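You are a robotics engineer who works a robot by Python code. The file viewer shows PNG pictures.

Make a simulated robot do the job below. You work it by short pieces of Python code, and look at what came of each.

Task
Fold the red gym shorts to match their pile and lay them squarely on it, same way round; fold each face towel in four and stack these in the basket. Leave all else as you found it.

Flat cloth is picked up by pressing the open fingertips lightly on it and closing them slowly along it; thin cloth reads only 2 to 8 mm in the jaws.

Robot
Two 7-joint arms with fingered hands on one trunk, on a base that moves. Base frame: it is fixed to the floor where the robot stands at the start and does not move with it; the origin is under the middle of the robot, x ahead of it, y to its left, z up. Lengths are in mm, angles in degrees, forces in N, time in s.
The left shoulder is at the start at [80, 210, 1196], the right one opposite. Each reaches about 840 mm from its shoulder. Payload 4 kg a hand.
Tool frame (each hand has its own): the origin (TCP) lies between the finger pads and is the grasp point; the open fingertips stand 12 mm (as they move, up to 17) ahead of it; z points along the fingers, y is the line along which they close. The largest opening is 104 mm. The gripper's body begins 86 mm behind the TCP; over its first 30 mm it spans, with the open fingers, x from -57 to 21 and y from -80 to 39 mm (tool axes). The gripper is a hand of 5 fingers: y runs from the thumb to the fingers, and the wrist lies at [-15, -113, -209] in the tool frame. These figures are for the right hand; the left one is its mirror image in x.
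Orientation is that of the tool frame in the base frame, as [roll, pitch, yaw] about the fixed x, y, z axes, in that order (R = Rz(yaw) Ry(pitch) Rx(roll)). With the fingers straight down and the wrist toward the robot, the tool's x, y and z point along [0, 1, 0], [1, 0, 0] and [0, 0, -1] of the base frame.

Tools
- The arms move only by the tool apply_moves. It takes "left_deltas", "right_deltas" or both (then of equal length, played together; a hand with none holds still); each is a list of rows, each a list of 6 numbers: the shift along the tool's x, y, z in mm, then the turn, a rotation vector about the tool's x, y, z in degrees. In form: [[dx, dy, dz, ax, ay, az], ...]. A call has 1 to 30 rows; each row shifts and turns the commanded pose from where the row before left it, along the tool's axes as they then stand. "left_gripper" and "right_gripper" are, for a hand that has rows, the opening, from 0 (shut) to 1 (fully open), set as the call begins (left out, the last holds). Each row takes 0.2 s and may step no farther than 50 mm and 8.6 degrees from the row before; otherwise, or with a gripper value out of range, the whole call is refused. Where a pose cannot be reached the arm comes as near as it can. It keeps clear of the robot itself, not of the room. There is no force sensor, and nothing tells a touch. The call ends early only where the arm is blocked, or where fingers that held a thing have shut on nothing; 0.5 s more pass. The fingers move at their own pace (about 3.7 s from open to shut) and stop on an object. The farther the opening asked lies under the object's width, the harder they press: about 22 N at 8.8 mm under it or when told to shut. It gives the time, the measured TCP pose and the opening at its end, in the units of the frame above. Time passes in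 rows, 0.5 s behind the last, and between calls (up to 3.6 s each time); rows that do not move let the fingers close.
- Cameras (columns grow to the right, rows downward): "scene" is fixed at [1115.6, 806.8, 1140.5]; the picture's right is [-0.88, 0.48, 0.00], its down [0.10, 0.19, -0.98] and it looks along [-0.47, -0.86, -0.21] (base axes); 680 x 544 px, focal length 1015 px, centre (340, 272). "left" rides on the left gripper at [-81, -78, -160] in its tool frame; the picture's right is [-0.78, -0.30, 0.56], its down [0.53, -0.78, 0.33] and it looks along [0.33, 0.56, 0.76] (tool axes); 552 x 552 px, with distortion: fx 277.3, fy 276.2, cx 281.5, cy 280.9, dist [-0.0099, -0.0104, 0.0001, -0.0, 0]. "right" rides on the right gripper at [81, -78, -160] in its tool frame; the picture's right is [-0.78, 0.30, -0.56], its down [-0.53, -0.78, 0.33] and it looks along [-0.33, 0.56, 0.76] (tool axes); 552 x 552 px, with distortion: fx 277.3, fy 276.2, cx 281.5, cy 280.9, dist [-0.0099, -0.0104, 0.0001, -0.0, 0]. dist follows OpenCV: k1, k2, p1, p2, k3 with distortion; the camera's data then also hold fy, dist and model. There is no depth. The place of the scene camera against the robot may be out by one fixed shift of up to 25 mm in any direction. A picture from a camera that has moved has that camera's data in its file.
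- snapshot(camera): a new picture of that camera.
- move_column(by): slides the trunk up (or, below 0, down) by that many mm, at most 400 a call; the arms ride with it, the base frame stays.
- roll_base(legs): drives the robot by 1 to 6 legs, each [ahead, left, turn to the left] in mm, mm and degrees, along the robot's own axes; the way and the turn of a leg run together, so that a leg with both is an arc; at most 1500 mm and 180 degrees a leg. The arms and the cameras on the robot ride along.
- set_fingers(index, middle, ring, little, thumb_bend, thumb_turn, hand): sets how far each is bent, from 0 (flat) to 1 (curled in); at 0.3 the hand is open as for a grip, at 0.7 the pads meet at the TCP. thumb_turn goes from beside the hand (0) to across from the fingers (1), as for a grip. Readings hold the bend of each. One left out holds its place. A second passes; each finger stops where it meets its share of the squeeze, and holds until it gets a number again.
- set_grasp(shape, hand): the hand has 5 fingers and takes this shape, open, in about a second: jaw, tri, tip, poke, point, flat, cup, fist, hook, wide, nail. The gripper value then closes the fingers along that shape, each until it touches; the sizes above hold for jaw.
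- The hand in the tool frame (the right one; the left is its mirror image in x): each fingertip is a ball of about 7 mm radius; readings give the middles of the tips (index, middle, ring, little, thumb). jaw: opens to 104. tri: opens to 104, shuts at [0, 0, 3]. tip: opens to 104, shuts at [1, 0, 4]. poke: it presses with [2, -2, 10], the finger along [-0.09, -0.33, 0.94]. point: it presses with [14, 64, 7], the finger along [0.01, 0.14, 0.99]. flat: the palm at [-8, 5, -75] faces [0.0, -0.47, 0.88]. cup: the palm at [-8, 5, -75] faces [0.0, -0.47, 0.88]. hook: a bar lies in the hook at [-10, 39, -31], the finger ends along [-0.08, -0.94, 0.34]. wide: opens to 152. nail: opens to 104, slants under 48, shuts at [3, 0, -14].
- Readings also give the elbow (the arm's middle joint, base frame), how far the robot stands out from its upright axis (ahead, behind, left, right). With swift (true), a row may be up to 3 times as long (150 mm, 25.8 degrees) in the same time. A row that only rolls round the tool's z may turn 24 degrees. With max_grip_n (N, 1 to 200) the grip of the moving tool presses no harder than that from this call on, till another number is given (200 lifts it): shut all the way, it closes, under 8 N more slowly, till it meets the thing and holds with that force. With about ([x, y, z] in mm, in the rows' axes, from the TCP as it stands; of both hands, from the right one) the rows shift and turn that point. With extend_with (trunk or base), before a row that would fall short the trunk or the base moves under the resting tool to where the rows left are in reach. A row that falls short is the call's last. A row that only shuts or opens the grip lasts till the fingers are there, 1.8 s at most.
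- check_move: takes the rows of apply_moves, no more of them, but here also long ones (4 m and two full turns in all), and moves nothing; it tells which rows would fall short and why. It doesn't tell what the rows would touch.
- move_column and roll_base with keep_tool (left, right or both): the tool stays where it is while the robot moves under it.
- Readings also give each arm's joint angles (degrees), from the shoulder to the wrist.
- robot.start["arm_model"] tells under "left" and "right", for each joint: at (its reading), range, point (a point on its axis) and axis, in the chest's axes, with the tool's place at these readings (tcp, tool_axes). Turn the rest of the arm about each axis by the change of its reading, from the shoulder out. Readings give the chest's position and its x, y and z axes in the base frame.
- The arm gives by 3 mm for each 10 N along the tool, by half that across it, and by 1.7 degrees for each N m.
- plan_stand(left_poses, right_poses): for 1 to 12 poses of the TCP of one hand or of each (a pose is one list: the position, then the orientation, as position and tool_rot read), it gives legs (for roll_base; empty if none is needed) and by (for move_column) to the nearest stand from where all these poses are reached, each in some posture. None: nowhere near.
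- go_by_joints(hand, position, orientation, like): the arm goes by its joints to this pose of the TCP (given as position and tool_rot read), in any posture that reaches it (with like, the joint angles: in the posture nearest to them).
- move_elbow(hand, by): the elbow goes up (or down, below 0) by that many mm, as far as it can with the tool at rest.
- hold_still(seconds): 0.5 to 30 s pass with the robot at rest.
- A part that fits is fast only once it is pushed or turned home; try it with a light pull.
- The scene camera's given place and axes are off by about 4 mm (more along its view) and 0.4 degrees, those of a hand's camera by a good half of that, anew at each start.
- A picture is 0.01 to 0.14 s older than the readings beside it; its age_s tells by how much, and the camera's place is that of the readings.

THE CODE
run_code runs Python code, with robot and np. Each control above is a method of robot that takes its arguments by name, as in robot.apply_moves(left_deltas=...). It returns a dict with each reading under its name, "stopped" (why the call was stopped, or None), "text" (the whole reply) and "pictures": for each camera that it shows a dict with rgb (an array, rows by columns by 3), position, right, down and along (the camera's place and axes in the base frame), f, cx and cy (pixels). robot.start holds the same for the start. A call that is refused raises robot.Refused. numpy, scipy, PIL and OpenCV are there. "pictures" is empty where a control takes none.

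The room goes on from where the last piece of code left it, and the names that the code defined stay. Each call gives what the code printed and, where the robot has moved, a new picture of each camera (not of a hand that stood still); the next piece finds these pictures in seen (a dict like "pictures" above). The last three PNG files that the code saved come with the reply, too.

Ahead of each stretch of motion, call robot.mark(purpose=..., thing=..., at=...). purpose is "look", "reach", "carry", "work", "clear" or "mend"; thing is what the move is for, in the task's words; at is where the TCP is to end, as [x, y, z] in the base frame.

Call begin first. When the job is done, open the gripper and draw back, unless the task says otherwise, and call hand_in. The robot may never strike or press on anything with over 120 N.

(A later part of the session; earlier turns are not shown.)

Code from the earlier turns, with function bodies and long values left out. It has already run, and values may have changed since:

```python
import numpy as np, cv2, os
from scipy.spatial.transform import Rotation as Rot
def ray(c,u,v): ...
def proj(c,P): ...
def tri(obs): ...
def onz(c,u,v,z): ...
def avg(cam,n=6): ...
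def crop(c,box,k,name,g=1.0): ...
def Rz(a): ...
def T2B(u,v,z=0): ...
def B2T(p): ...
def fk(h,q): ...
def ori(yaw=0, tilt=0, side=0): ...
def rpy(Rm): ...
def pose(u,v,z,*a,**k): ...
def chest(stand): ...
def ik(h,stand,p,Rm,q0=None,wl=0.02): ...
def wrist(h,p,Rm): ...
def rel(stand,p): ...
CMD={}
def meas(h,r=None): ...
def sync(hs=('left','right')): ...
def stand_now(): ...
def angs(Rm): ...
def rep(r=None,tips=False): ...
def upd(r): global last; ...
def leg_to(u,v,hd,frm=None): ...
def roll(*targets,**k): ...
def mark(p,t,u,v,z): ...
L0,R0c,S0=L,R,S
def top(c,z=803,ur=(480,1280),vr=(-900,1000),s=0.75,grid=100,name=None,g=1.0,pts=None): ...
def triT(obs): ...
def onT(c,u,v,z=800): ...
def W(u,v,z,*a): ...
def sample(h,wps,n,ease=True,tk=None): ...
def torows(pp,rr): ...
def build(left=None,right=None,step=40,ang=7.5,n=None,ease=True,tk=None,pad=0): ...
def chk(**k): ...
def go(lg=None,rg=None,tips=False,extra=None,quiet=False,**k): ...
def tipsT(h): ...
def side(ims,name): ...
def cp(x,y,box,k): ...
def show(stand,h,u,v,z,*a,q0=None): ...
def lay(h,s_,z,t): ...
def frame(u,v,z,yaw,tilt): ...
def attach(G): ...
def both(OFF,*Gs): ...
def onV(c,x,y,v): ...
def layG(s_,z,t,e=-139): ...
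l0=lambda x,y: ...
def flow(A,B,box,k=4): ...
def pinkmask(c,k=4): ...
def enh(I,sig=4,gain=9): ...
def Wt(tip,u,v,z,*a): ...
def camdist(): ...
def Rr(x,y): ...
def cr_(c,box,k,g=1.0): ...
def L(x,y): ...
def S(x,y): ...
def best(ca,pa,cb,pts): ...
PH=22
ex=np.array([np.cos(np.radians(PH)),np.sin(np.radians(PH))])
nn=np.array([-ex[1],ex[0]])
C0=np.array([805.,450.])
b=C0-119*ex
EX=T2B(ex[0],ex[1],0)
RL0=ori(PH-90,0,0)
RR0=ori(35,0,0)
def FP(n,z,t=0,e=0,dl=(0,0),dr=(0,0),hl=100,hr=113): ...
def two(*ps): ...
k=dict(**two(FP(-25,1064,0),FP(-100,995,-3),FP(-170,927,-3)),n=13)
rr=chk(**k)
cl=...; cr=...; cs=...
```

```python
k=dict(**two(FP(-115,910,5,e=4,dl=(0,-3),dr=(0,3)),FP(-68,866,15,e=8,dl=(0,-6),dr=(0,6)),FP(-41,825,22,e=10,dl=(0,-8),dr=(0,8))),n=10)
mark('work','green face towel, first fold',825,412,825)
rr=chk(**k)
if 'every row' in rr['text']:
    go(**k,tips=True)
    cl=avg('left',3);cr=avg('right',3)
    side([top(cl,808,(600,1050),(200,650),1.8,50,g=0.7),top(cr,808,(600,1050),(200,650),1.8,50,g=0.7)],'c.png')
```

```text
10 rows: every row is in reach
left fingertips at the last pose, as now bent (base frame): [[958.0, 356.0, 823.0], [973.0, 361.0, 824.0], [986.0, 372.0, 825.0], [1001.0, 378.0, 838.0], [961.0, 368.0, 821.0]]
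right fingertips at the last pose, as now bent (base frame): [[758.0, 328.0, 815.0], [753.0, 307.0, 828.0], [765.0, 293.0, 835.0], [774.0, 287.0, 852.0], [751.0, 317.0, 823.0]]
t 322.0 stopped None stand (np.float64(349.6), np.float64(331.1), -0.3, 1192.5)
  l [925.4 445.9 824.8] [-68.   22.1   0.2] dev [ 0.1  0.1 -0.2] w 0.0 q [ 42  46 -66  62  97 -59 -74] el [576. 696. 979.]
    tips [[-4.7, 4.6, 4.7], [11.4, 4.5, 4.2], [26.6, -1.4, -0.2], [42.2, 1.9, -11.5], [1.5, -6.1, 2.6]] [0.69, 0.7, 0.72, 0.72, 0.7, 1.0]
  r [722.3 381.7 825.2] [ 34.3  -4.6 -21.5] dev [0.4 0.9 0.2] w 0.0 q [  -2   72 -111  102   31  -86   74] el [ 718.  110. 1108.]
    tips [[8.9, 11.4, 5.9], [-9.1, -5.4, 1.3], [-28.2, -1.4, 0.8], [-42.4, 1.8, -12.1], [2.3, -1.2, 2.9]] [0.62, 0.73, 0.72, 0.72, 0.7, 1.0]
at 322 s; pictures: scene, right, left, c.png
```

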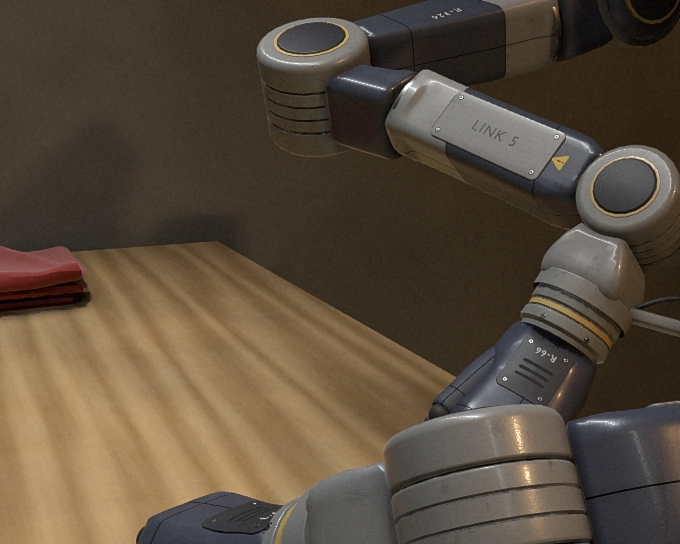

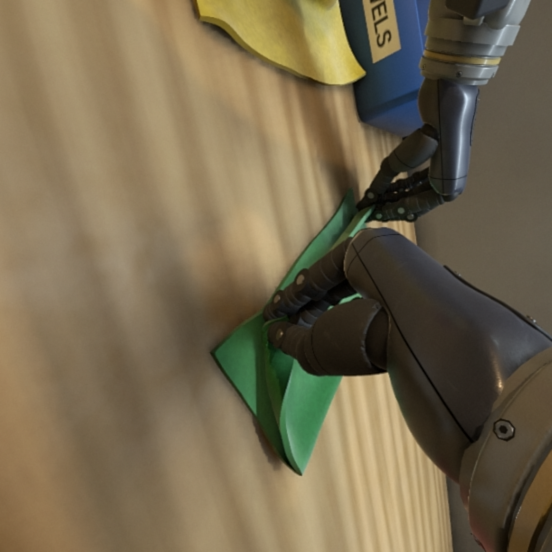

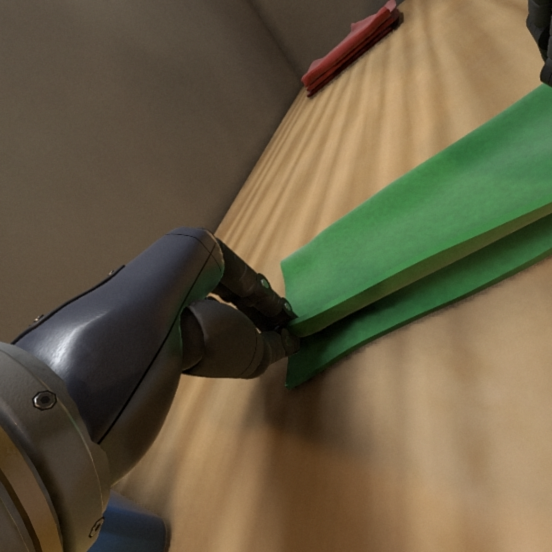

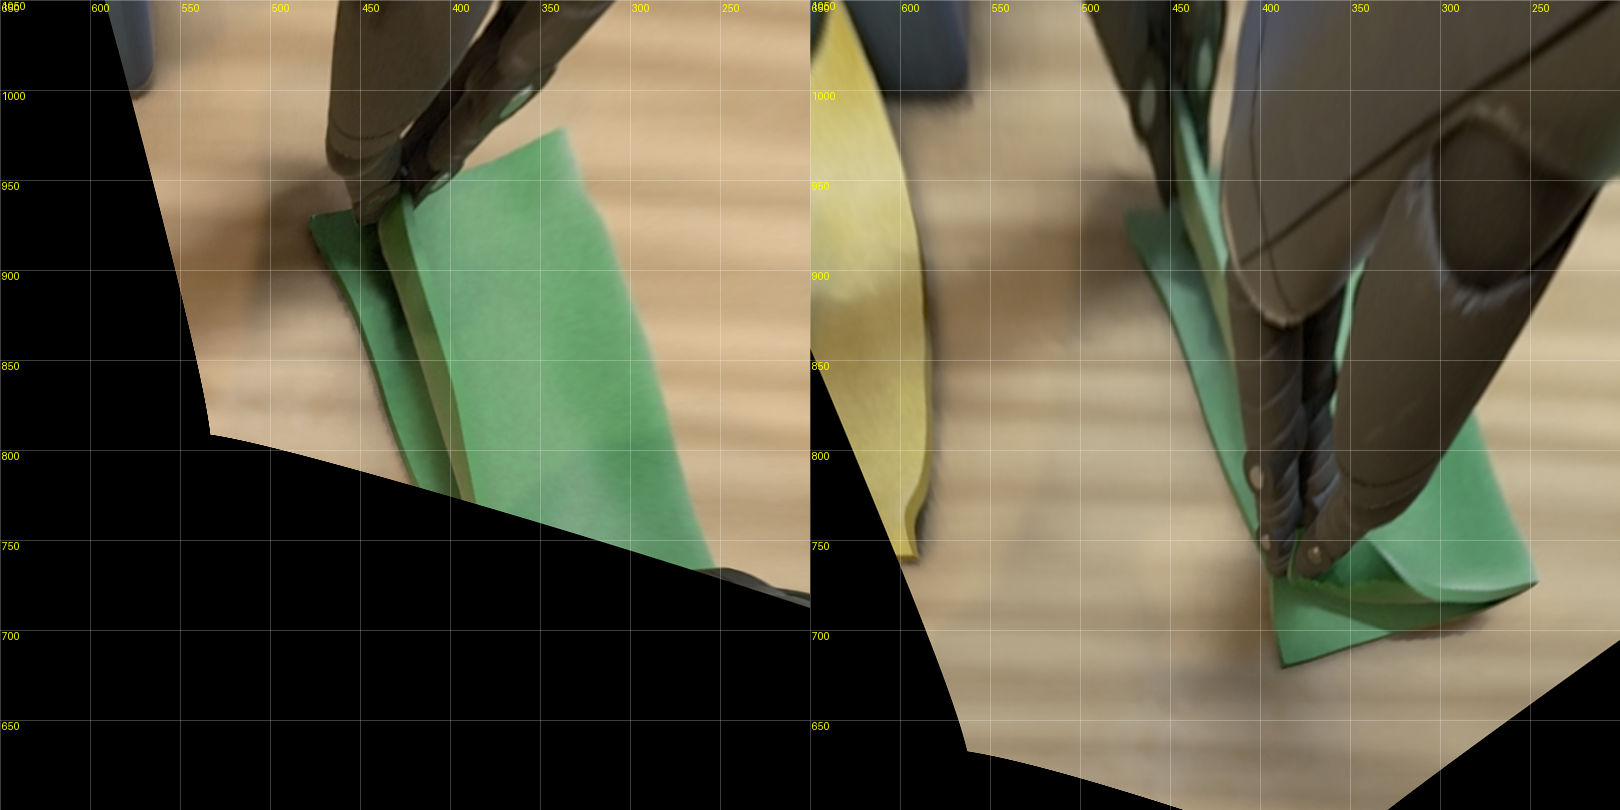

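```python
mark('clear','green face towel',705,395,880)
p=FP(-41,828,22,e=10,dl=(0,-8),dr=(0,8))
go(right=[p[1]],n=2,pad=3,rg=0.3,quiet=True)
go(right=[FP(-30,845,20,e=2,dr=(0,8))[1],FP(-25,885,8,e=-12,dr=(0,8))[1]],n=5,tips=True)
cl=avg('left',3);cr=avg('right',3)
side([top(cl,808,(600,1050),(200,650),1.8,50,g=0.7),top(cr,808,(600,1050),(200,650),1.8,50,g=0.7)],'c.png')
```

```text
t 325.0 stopped None stand (np.float64(349.6), np.float64(331.1), -0.3, 1193.8)
  l [925.7 445.7 825.4] [-67.9  22.1   0.2] dev [ 0.4 -0.1  0.4] w 0.0 q [ 42  46 -66  62  97 -59 -74] el [576. 696. 980.]
    tips [[-4.7, 4.6, 4.7], [11.4, 4.5, 4.2], [26.6, -1.4, -0.2], [42.2, 1.9, -11.5], [1.5, -6.1, 2.6]] [0.69, 0.7, 0.72, 0.72, 0.7, 1.0]
  r [695.3 387.6 885.6] [35.  -1.7 -7.9] dev [-0.2  0.2  0.6] w 31.3 q [   8   75 -103  115   34  -83   76] el [ 714.   62. 1119.]
    tips [[6.2, 23.5, 4.3], [-11.6, 21.1, 3.7], [-28.0, 23.4, 0.6], [-41.9, 24.9, -12.0], [0.6, -24.0, 2.9]] [0.57, 0.59, 0.58, 0.58, 0.57, 1.0]
at 325 s; pictures: scene, right, c.png
```

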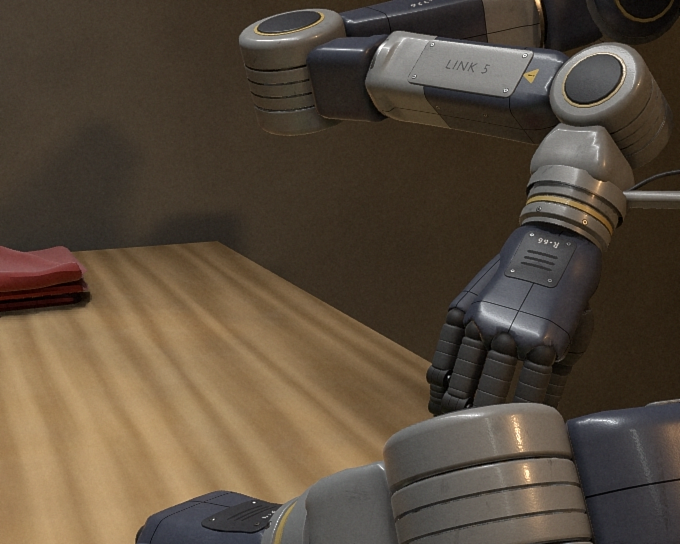

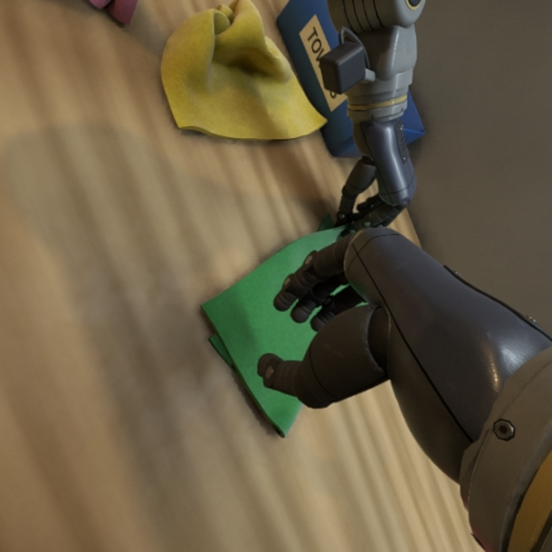

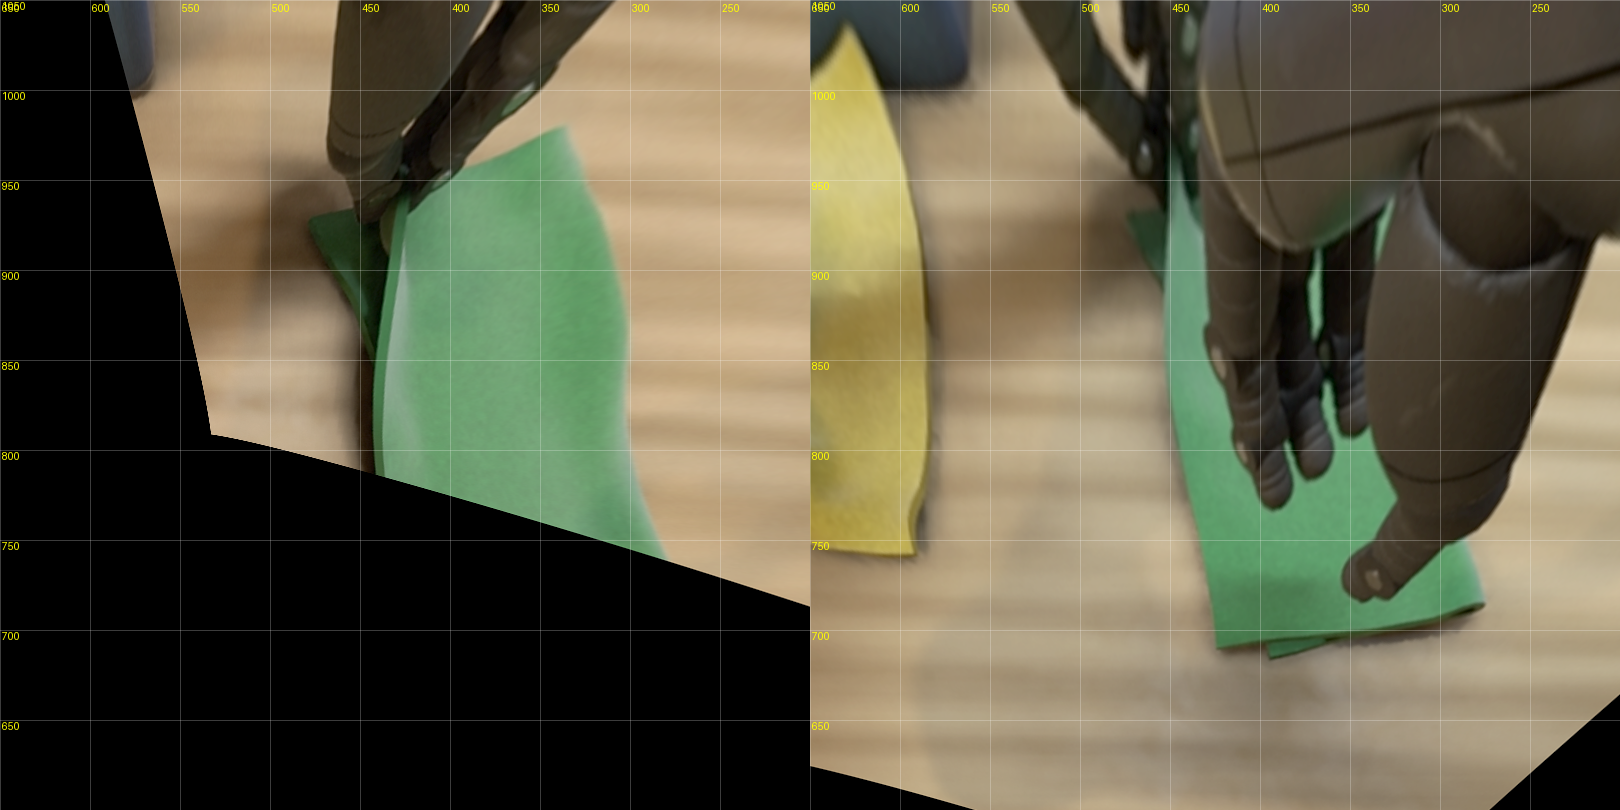

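```python
TB3=[0.6,-24,3]
mark('mend','green face towel, top edge',750,425,820)
k=dict(right=[Wt(TB3,712,445,845,35,18,-4),Wt(TB3,720,449,807.6,35,22,-4)],n=6)
rr=chk(**k)
if 'every row' in rr['text']:
    go(**k,quiet=True)
    go(right=[Wt(TB3,732,411,807.6,35,22,-4)],n=5,tips=True)
    cl=avg('left',3);cr=avg('right',3)
    side([top(cl,808,(600,1050),(200,650),1.8,50,g=0.7),top(cr,808,(600,1050),(200,650),1.8,50,g=0.7)],'c.png')
```

```text
6 rows: every row is in reach
right fingertips at the last pose, as now bent (base frame): [[792.0, 411.0, 825.0], [800.0, 396.0, 825.0], [807.0, 381.0, 830.0], [811.0, 368.0, 843.0], [757.0, 384.0, 808.0]]
t 328.5 stopped None stand (np.float64(349.6), np.float64(331.1), -0.3, 1192.8)
  l [925.6 446.  825.5] [-67.9  22.1   0.2] dev [0.3 0.2 0.5] w 0.0 q [ 42  46 -66  62  97 -59 -74] el [576. 696. 980.]
    tips [[-4.7, 4.6, 4.7], [11.4, 4.5, 4.2], [26.6, -1.4, -0.2], [42.2, 1.9, -11.5], [1.5, -6.1, 2.6]] [0.69, 0.7, 0.72, 0.72, 0.7, 1.0]
  r [749.2 423.9 820.6] [35.1 22.1 -3.8] dev [-0.3  1.1  1.2] w 31.0 q [  11   64 -122  104  -10  -67   98] el [ 695.   50. 1071.]
    tips [[6.2, 23.5, 4.3], [-11.0, 22.1, 3.4], [-28.0, 23.4, 0.6], [-41.9, 24.9, -12.0], [0.0, -22.2, 2.8]] [0.57, 0.59, 0.58, 0.58, 0.58, 1.0]
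at 328 s; pictures: scene, right, c.png
```

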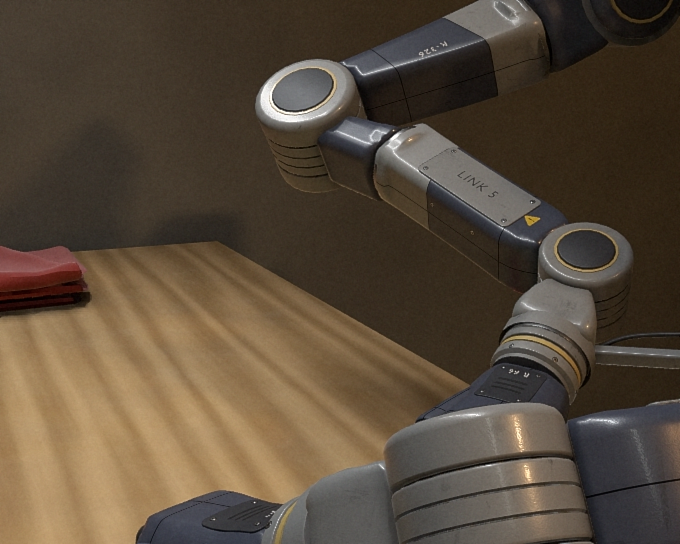

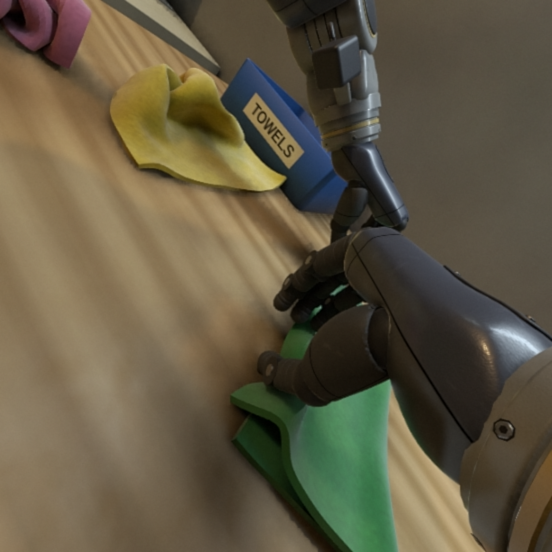

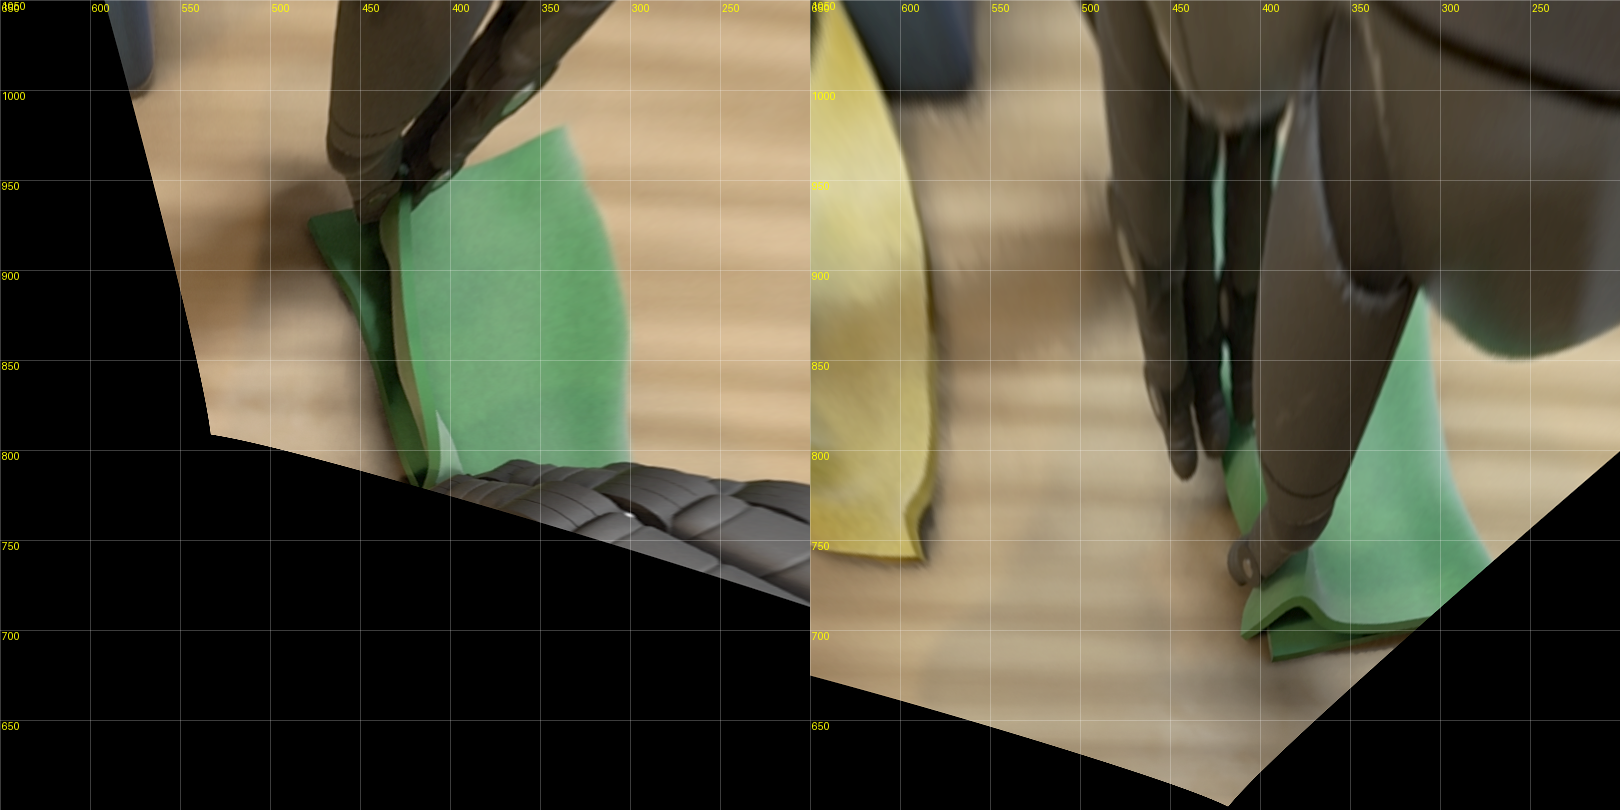

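```python
TF=[0,29.3,4]   # finger row at opening .42
mark('mend','green face towel, top corner',712,420,820)
k=dict(right=[Wt(TB3,722,440,812,37,20,-4),W(712,440,850,65,5,0),Wt(TF,703,452,815,105,-14,0)],n=11,tk=[0,.2,.55,1])
rr=chk(**k)
if 'every row' in rr['text']:
    go(**k,rg=0.42,tips=True)
    cl=avg('left',3);cr=avg('right',3);tp=tipsT('right')
    side([top(cl,807,(600,1050),(200,650),1.8,50,g=0.7),top(cr,807,(630,830),(250,500),4,10,g=0.7,pts=tp)],'c.png')
```

```text
17 rows: every row is in reach
right fingertips at the last pose, as now bent (base frame): [[735.0, 382.0, 817.0], [752.0, 384.0, 817.0], [768.0, 389.0, 820.0], [781.0, 396.0, 832.0], [749.0, 340.0, 829.0]]
t 333.6 stopped None stand (np.float64(349.6), np.float64(331.1), -0.3, 1192.5)
  l [925.6 446.1 825.5] [-67.9  22.1   0.2] dev [0.3 0.3 0.5] w 0.0 q [ 42  46 -66  63  97 -59 -74] el [576. 696. 979.]
    tips [[-4.7, 4.6, 4.7], [11.4, 4.5, 4.2], [26.6, -1.4, -0.2], [42.2, 1.9, -11.5], [1.5, -6.1, 2.6]] [0.69, 0.7, 0.72, 0.72, 0.7, 1.0]
  r [710.3 425.7 826.3] [105.  -13.9  -0.2] dev [0.2 0.2 0.3] w 43.4 q [  5  59 -84  84  69 -72 -30] el [ 682.   76. 1035.]
    tips [[5.7, 29.3, 4.0], [-11.3, 29.1, 3.9], [-27.4, 30.3, 1.2], [-42.5, 30.9, -11.8], [-0.3, -29.6, 3.1]] [0.53, 0.53, 0.53, 0.53, 0.54, 1.0]
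at 334 s; pictures: scene, right, c.png
```

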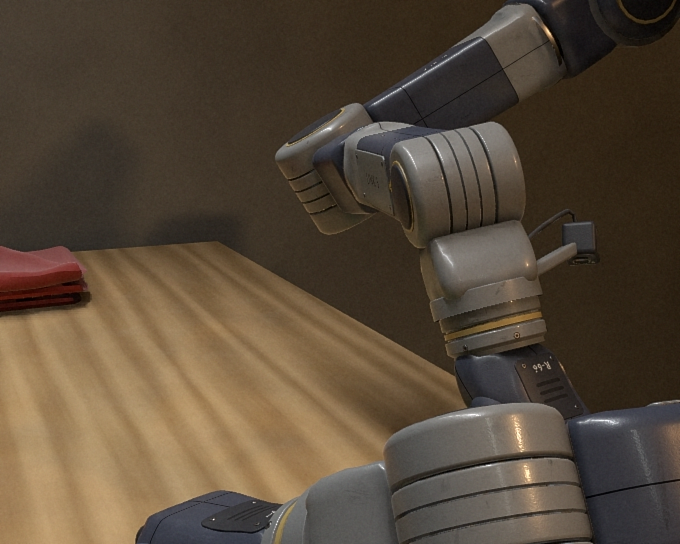

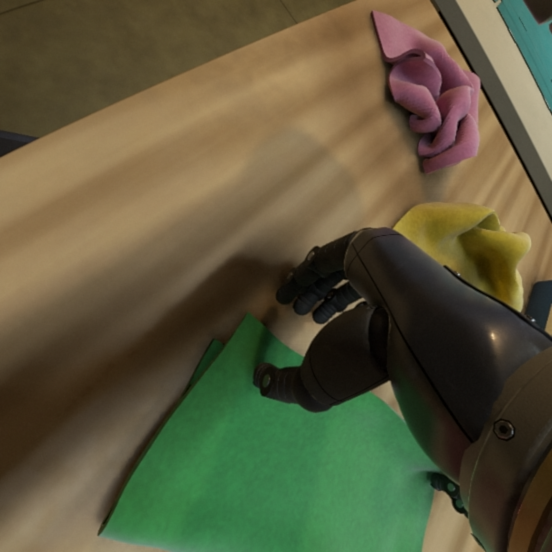

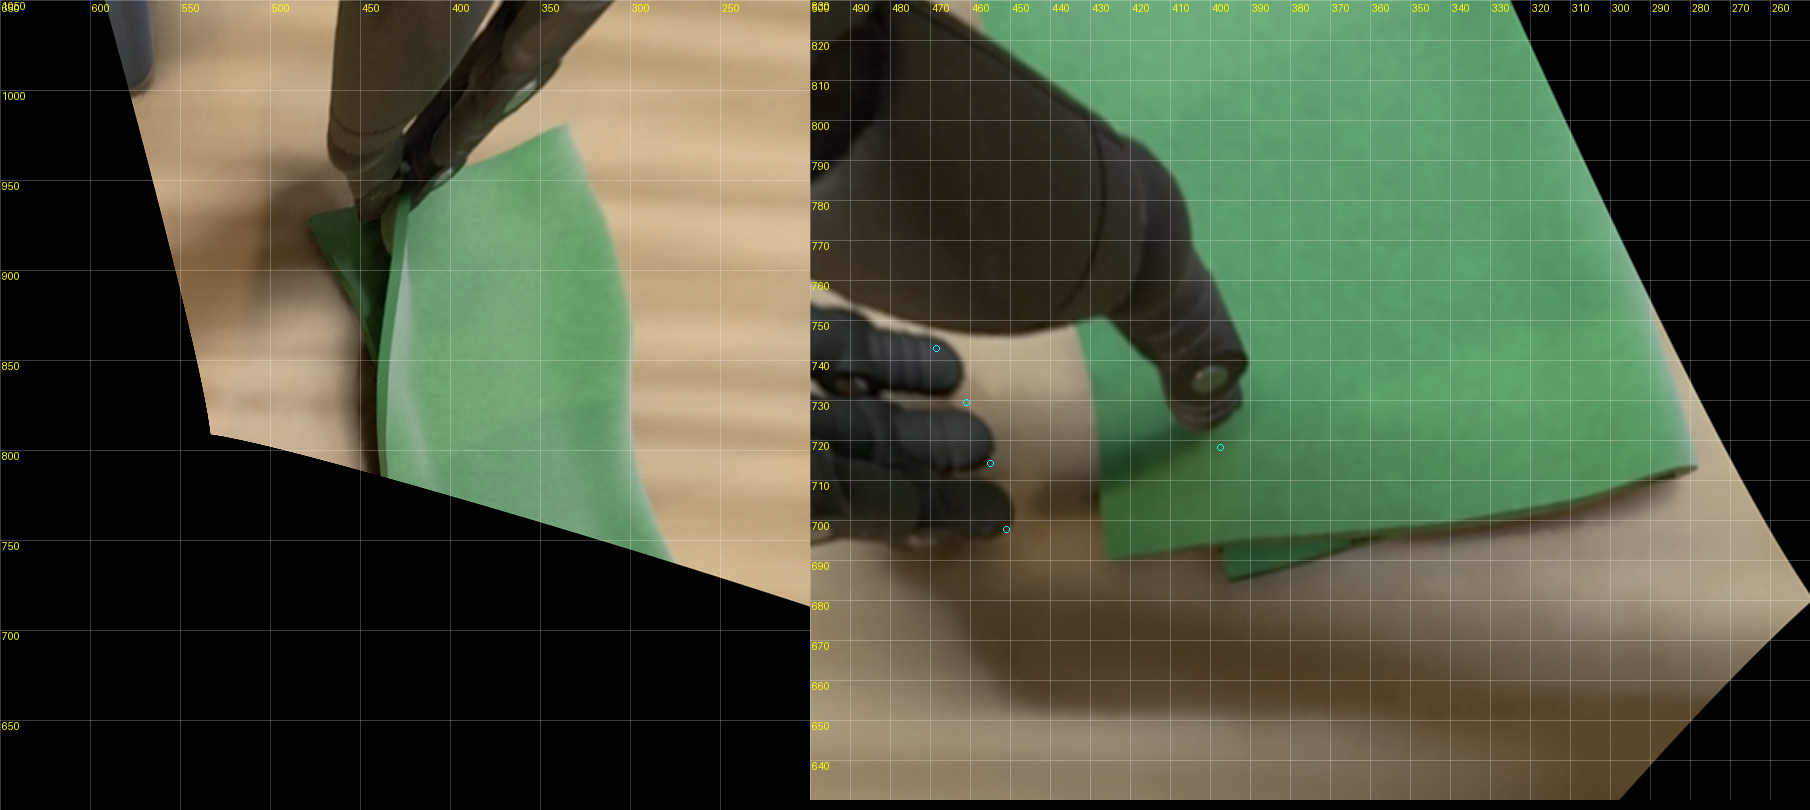

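```python
go(right=[Wt(TF,711,444,807.6,105,-14,0),Wt(TF,720,411,807.6,105,-14,0)],n=6,tk=[0,.3,1],quiet=True)
TFc=[0,7,4]
go(right=[Wt(TFc,720,411,808.2,105,-24,0)],n=7,pad=2,rg=0,ease=False,quiet=True)
p=B2T(CMD['right'][0]);print(p)
go(right=[W(p[0]+6,p[1]-14,p[2]+28,105,-18,0)],n=4,tips=True)
cl=avg('left',3);cr=avg('right',3)
side([top(cl,807,(600,1050),(200,650),1.8,50,g=0.7),cr_(cr,(80,250,400,552),3,0.7)],'c.png')
```

```text
[721.2 406.4 814.7]
t 339.0 stopped None stand (np.float64(349.6), np.float64(331.1), -0.3, 1193.1)
  l [925.6 445.8 825.5] [-67.9  22.1   0.2] dev [0.3 0.  0.5] w 0.0 q [ 42  46 -66  62  97 -59 -74] el [576. 696. 980.]
    tips [[-4.7, 4.6, 4.7], [11.4, 4.5, 4.2], [26.6, -1.4, -0.2], [42.2, 1.9, -11.5], [1.5, -6.1, 2.6]] [0.69, 0.7, 0.72, 0.72, 0.7, 1.0]
  r [727.9 392.7 842.9] [ 1.049e+02 -1.800e+01 -1.000e-01] dev [0.7 0.3 0.2] w 0.0 q [  8  62 -83  86  70 -78 -31] el [ 686.   62. 1048.]
    tips [[5.8, 5.3, 5.2], [-8.5, 0.1, 4.2], [-27.5, -1.0, 0.3], [-41.6, 2.0, -11.9], [0.3, 0.8, 2.0]] [0.69, 0.71, 0.72, 0.72, 0.7, 1.0]
at 340 s; pictures: scene, right, c.png
```

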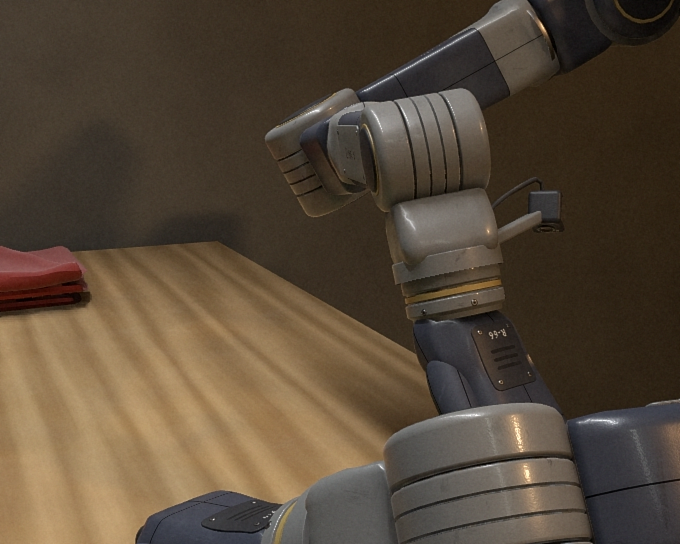

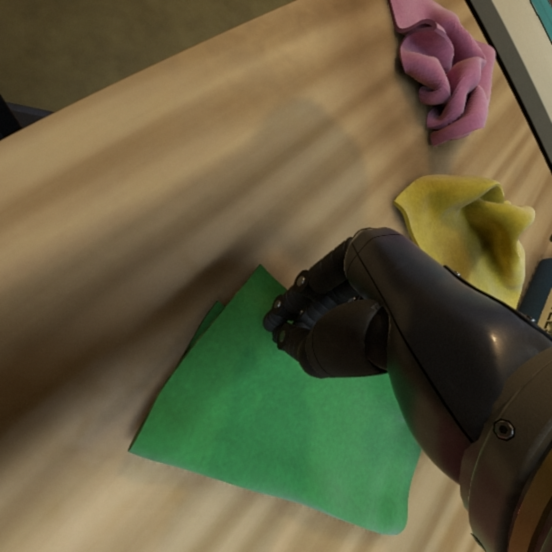

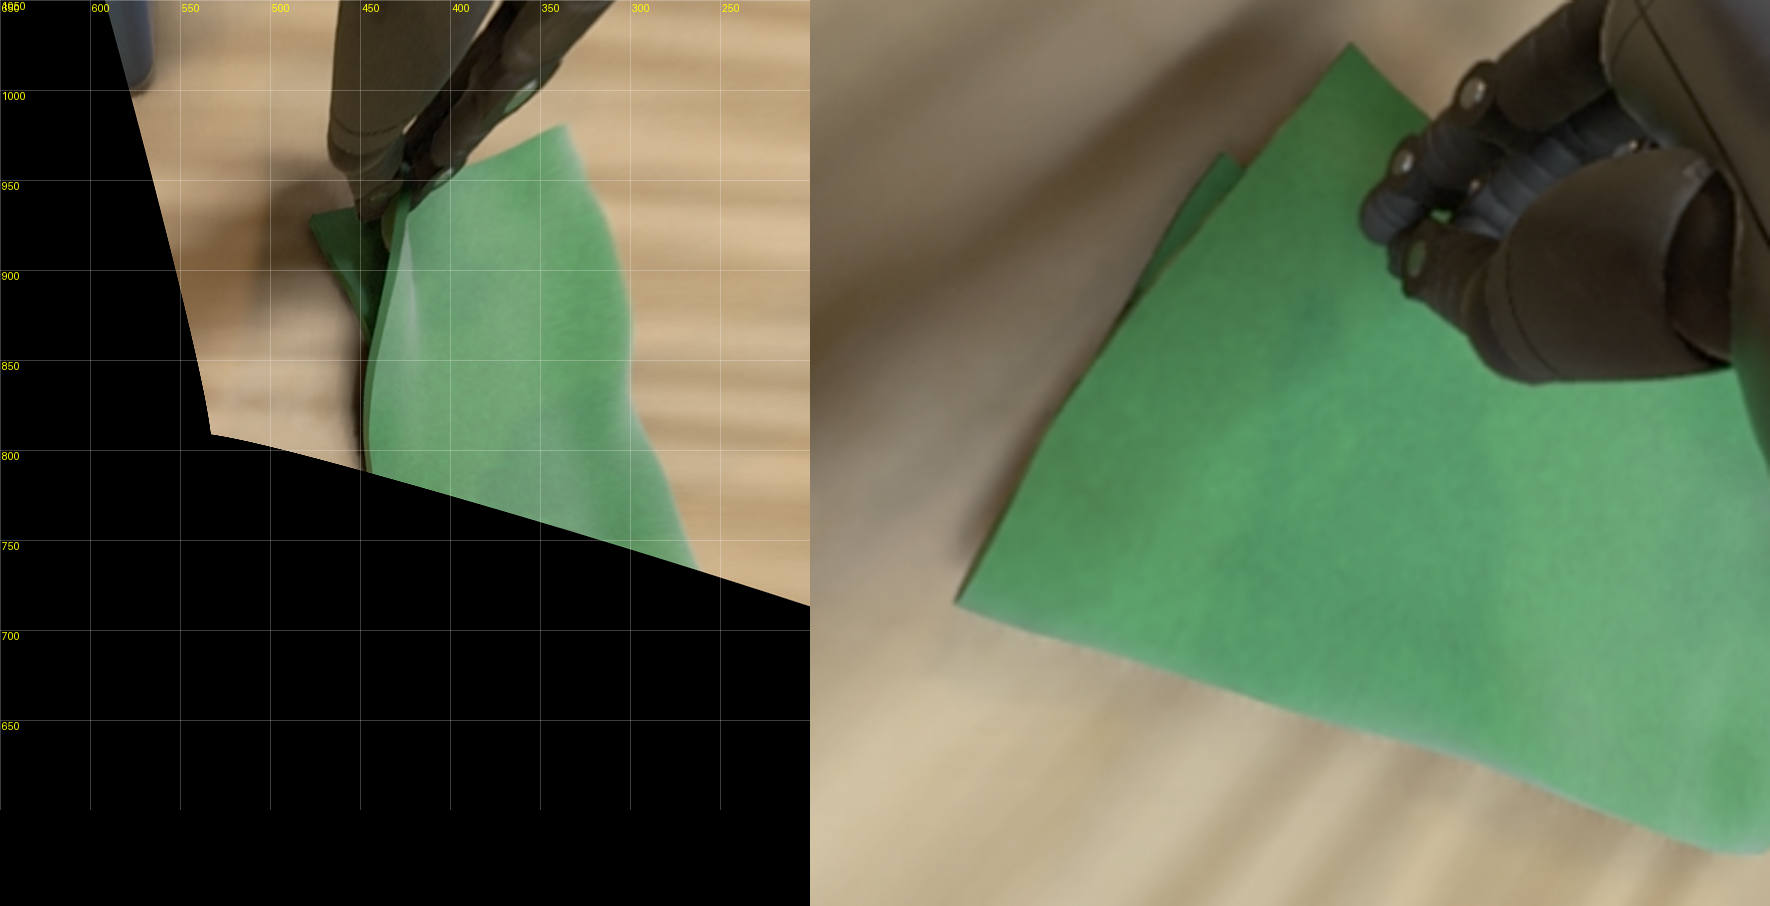

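```python
side([top(cr,807,(630,1000),(220,520),2.6,20,g=0.7)],'c.png')
b=(80,250,400,552)
for nm,p in dict(topc=(1352,42),botc=(1223,152),fold=(955,603)).items(): print(nm,onT(cr,*cp(p[0]-810,p[1],b,3),806))
```

```text
topc [691.5 430.9 806. ]
botc [688.6 384.6 806. ]
fold [718.8 275.  806. ]
at 340 s; pictures: c.png
```

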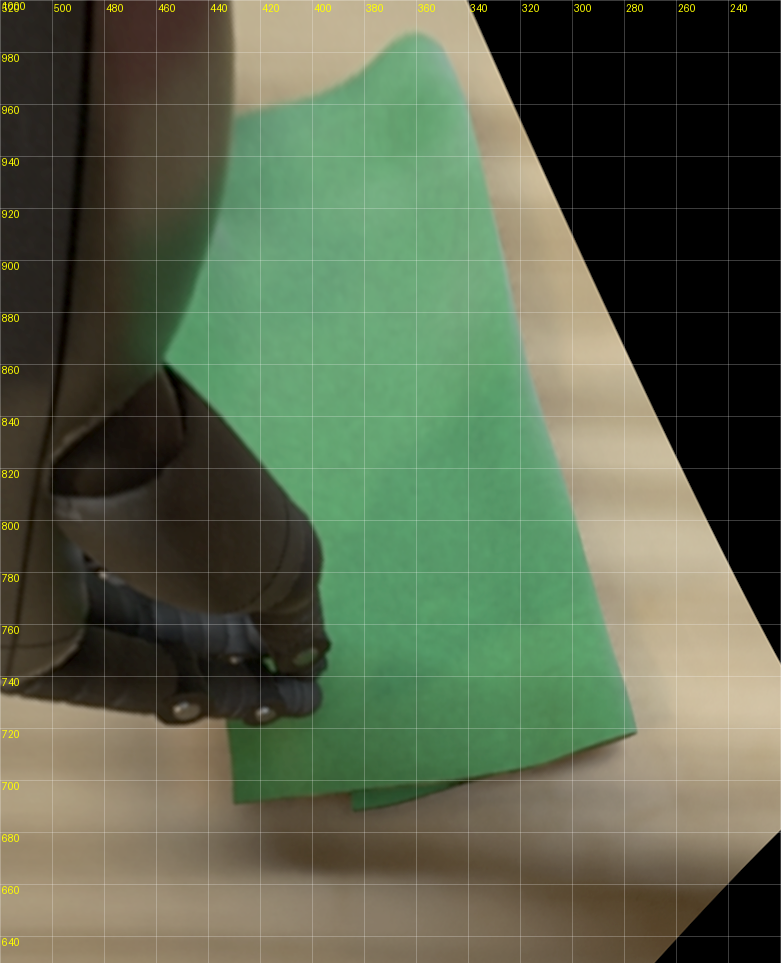

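```python
mark('mend','green face towel, lift by its corner',860,380,1200)
k=dict(left=[W(900,420,950,-55,22,3),W(860,380,1200,-20,25,12)],right=[W(740,290,935,65,0,15),W(830,150,1010,0,8,52)],n=16,tk=[0,.42,1])
rr=chk(**k)
if 'every row' in rr['text']:
    go(**k,rg=0.3,tips=True)
```

```text
22 rows: every row is in reach
left fingertips at the last pose, as now bent (base frame): [[894.0, 297.0, 1197.0], [899.0, 312.0, 1201.0], [897.0, 329.0, 1205.0], [900.0, 342.0, 1220.0], [886.0, 307.0, 1196.0]]
right fingertips at the last pose, as now bent (base frame): [[845.0, 85.0, 1016.0], [843.0, 73.0, 1001.0], [845.0, 60.0, 990.0], [847.0, 42.0, 987.0], [840.0, 78.0, 1010.0]]
t 345.5 stopped None stand (np.float64(349.6), np.float64(331.1), -0.3, 1194.3)
  l [ 859.8  379.9 1200.9] [-20.1  25.   12.2] dev [-0.2 -0.1  0.9] w 0.0 q [  22   89  -53  112   40 -101   44] el [ 704.  667. 1177.]
    tips [[-4.7, 4.6, 4.7], [11.4, 4.5, 4.2], [26.6, -1.4, -0.2], [42.2, 1.9, -11.5], [1.5, -6.1, 2.6]] [0.69, 0.71, 0.72, 0.72, 0.7, 1.0]
  r [ 830.   151.3 1012.1] [ 0.2  8.  52.1] dev [0.  1.3 2.1] w 33.2 q [ 75  34 -61 109  77 -69  20] el [453. -39. 941.]
    tips [[6.0, 21.1, 4.2], [-11.5, 21.6, 3.9], [-27.9, 23.5, -0.1], [-42.3, 24.9, -12.4], [0.0, -23.7, 3.3]] [0.59, 0.58, 0.58, 0.58, 0.57, 1.0]
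at 346 s; pictures: scene, right, left
```

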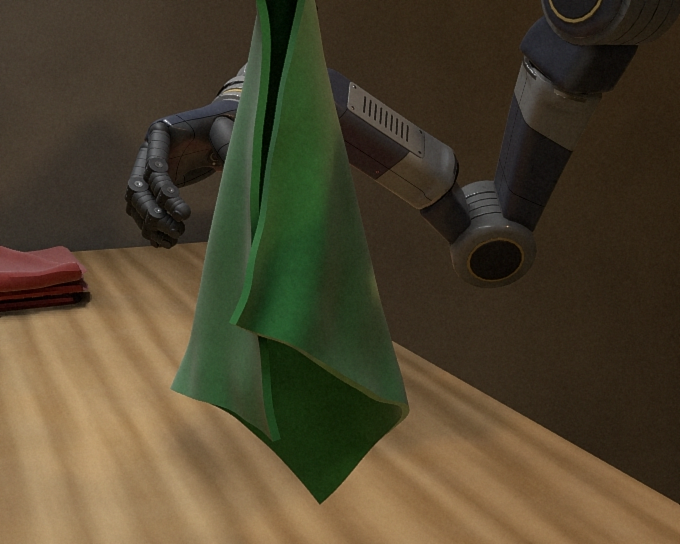

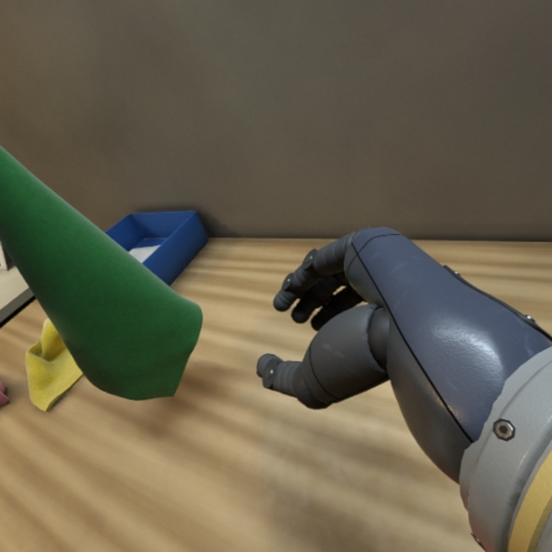

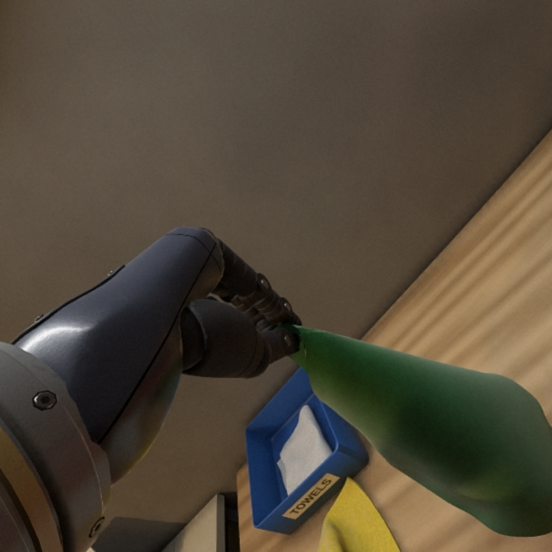

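```python
cl=avg('left',2);cr=avg('right',2);cs=avg('scene',2)
side([cr_(cs,(140,0,440,520),2,0.6),cr_(cr,(0,130,260,430),3,0.6)],'c.png')
```

```text
at 349 s; pictures: c.png
```

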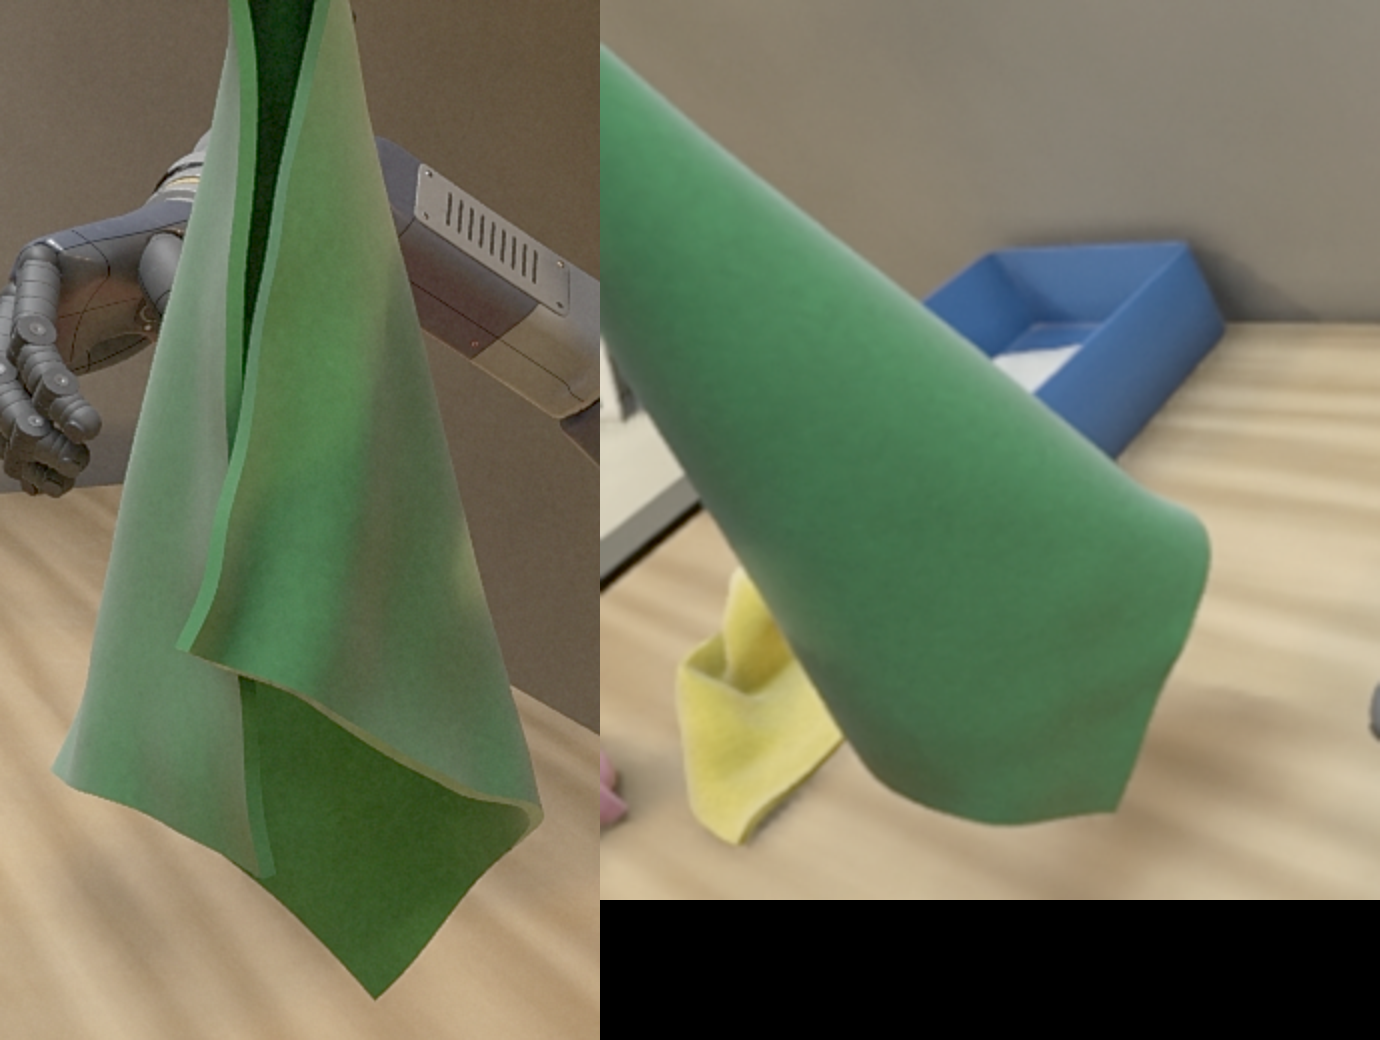

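```python
def ray(c,x,y):
    a=onz(c,x,y,900.);o=np.array(c['position'],float);d=a-o;return o,d/np.linalg.norm(d)
def sph(c,x,y,P,r):
    o,d=ray(c,x,y);b=(P-o)@d;q=b*b-((P-o)@(P-o)-r*r)
    return [B2T(o+d*(b+s*np.sqrt(max(q,0)))) for s in (-1,1)],round(float(np.sqrt((P-o)@(P-o)-b*b)))
P=meas('left')[0];bs=(140,0,440,520)
for nm,p,r in [('NL',(185,650),258),('FR',(265,878),255),('bot',(375,998),362),('fa',(55,770),275),('fb',(543,815),280)]:
    print(nm,sph(cs,*cp(*p,bs,2),P,r))
print(triT([(cs,*cp(375,998,bs,2)),(cr,*cp(1116-600,811,(0,130,260,430),3))]))
st=(349.6,331.1,-0.3,1194)
show(st,'left',800,380,1200,-95,10,20);show(st,'left',760,400,1200,-95,0,30)
for z,t in [(1100,0),(925,0),(824,22),(824,-22)]:
    for v in (430,280):
        show(st,'left',680,v,z,-90,t,35,q0=[40,87,-59,74,99,-88,-33]);show(st,'right',905,v,z,90,-t,0,q0=[14,89,-64,94,101,-80,-17])
```

```text
Traceback (most recent call last):
  File "code122", line 3, in ray
    a=onz(c,x,y,900.);o=np.array(c['position'],float);d=a-o;return o,d/np.linalg.norm(d)
  File "code2", line 30, in onz
    o,d=ray(c,u,v);return (o+d*(z-o[2])/d[2]).round(1)
        ~~~^^^^^^^
  File "code122", line 3, in ray
    a=onz(c,x,y,900.);o=np.array(c['position'],float);d=a-o;return o,d/np.linalg.norm(d)
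  File "code2", line 30, in onz
    o,d=ray(c,u,v);return (o+d*(z-o[2])/d[2]).round(1)
        ~~~^^^^^^^
RecursionError: maximum recursion depth exceeded
at 349 s; pictures: none, as the robot has not moved
```

```python
def ray(c,u,v):
    fx=c['f'];fy=c.get('fy',fx)
    if 'dist' in c:
        K=np.array([[fx,0,c['cx']],[0,fy,c['cy']],[0,0,1.]])
        x,y=cv2.undistortPoints(np.array([[[u,v]]],float),K,np.array(c['dist'],float))[0,0]
    else:
        x=(u-c['cx'])/fx;y=(v-c['cy'])/fy
    d=c['right']*x+c['down']*y+c['along']
    return np.array(c['position'],float),d/np.linalg.norm(d)
P=meas('left')[0];bs=(140,0,440,520)
for nm,p,r in [('NL',(185,650),258),('FR',(265,878),255),('bot',(375,998),362),('fa',(55,770),275),('fb',(543,815),280)]:
    print(nm,sph(cs,*cp(*p,bs,2),P,r))
print(triT([(cs,*cp(375,998,bs,2)),(cr,*cp(1116-600,811,(0,130,260,430),3))]))
st=(349.6,331.1,-0.3,1194)
show(st,'left',800,380,1200,-95,10,20);show(st,'left',760,400,1200,-95,0,30)
for z,t in [(1100,0),(925,0),(824,22),(824,-22)]:
    for v in (430,280):
        show(st,'left',680,v,z,-90,t,35,q0=[40,87,-59,74,99,-88,-33]);show(st,'right',905,v,z,90,-t,0,q0=[14,89,-64,94,101,-80,-17])
```

```text
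NL ([array([ 938.4,  571.9, 1047.5]), array([846.6, 277.6, 964.4])], 203)
FR ([array([888.1, 470.2, 960.6]), array([888.1, 470.2, 960.6])], 258)
bot ([array([ 951.2,  687.6, 1033.6]), array([796.7, 320.2, 849.5])], 288)
fa ([array([ 961.1,  567.5, 1027.3]), array([898.6, 306.6, 938.7])], 236)
fb ([array([ 875.3,  586.9, 1013.1]), array([773.6, 394.3, 934.9])], 255)
(array([805.1, 330.9, 855.2]), [3.7, 3.7])
l [ 800  380 1200] (-95, 10, 20) err 0.0 q [  21   77  -27   95   86 -103  -35] d 376 el [ 696.  651. 1110.]
l [ 760  400 1200] (-95, 0, 30) err 0.0 q [  25   81  -29  109   86 -107  -31] d 317 el [ 691.  672. 1129.]
l [ 680  430 1100] (-90, 0, 35) err 0.0 q [ 57  76 -49 140  89 -83 -23] d 168 el [ 573.  791. 1110.]
r [ 905  430 1100] (90, 0, 0) err 0.0 q [ -2  93 -65  43 100 -83 -44] d 543 el [ 726.  112. 1204.]
l [ 680  280 1100] (-90, 0, 35) err 0.0 q [ 16  89 -64 129  63 -84   8] d 224 el [ 712.  641. 1181.]
r [ 905  280 1100] (90, 0, 0) err 0.0 q [ 20  90 -61  57 103 -91 -50] d 509 el [ 702.    2. 1184.]
l [680 430 925] (-90, 0, 35) err 0.0 q [  84   61 -116  140   45  -48  -39] d 170 el [ 441.  810. 1058.]
r [905 430 925] (90, 0, 0) err 0.0 q [  0  75 -71  47  95 -68 -52] d 534 el [ 714.   99. 1111.]
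l [680 280 925] (-90, 0, 35) err 0.0 q [  30   50 -100  128   19  -71   -5] d 225 el [ 620.  672. 1003.]
r [905 280 925] (90, 0, 0) err 0.0 q [ 23  72 -71  60  96 -76 -60] d 499 el [ 678.   -8. 1094.]
l [680 430 824] (-90, 22, 35) err 0.1 q [ 107   54 -141  114  111  -23 -122] d 291 el [ 344.  780. 1031.]
r [905 430 824] (90, -22, 0) err 0.0 q [-20  75 -80  20  87 -70 -54] d 584 el [ 704.  200. 1112.]
l [680 280 824] (-90, 22, 35) err 0.1 q [  89   32 -144  113   22  -19  -40] d 299 el [422. 713. 947.]
r [905 280 824] (90, -22, 0) err 0.0 q [ 10  72 -85  49  85 -72 -53] d 529 el [ 702.   50. 1099.]
l [680 430 824] (-90, -22, 35) err 0.0 q [  56   59 -129  128   14  -64  -13] d 229 el [ 566.  768. 1052.]
r [905 430 824] (90, 22, 0) err 0.0 q [  3  55 -58  38 106 -60 -84] d 555 el [ 666.   91. 1016.]
l [680 280 824] (-90, -22, 35) err 0.0 q [  10   55 -107  110   20  -79    2] d 312 el [ 672.  601. 1028.]
r [905 280 824] (90, 22, 0) err 0.0 q [ 24  53 -60  44 105 -74 -90] d 541 el [ 633.   11. 1007.]
at 349 s; pictures: none, as the robot has not moved
```

```python
cl=avg('left',6);cs=avg('scene',6)
print(proj(cs,P[None]),[proj(cs,T2B(*t)[None]).round() for t in tipsT('left')])
side([cr_(cl,(230,270,400,440),6,0.45),cr_(cs,(200,0,400,250),4,0.5)],'c.png')
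```

```text
[[257.94517293 -67.01248747]] [array([[245., -60.]]), array([[248., -71.]]), array([[264., -83.]]), array([[ 270., -118.]]), array([[267., -58.]])]
at 349 s; pictures: c.png
```

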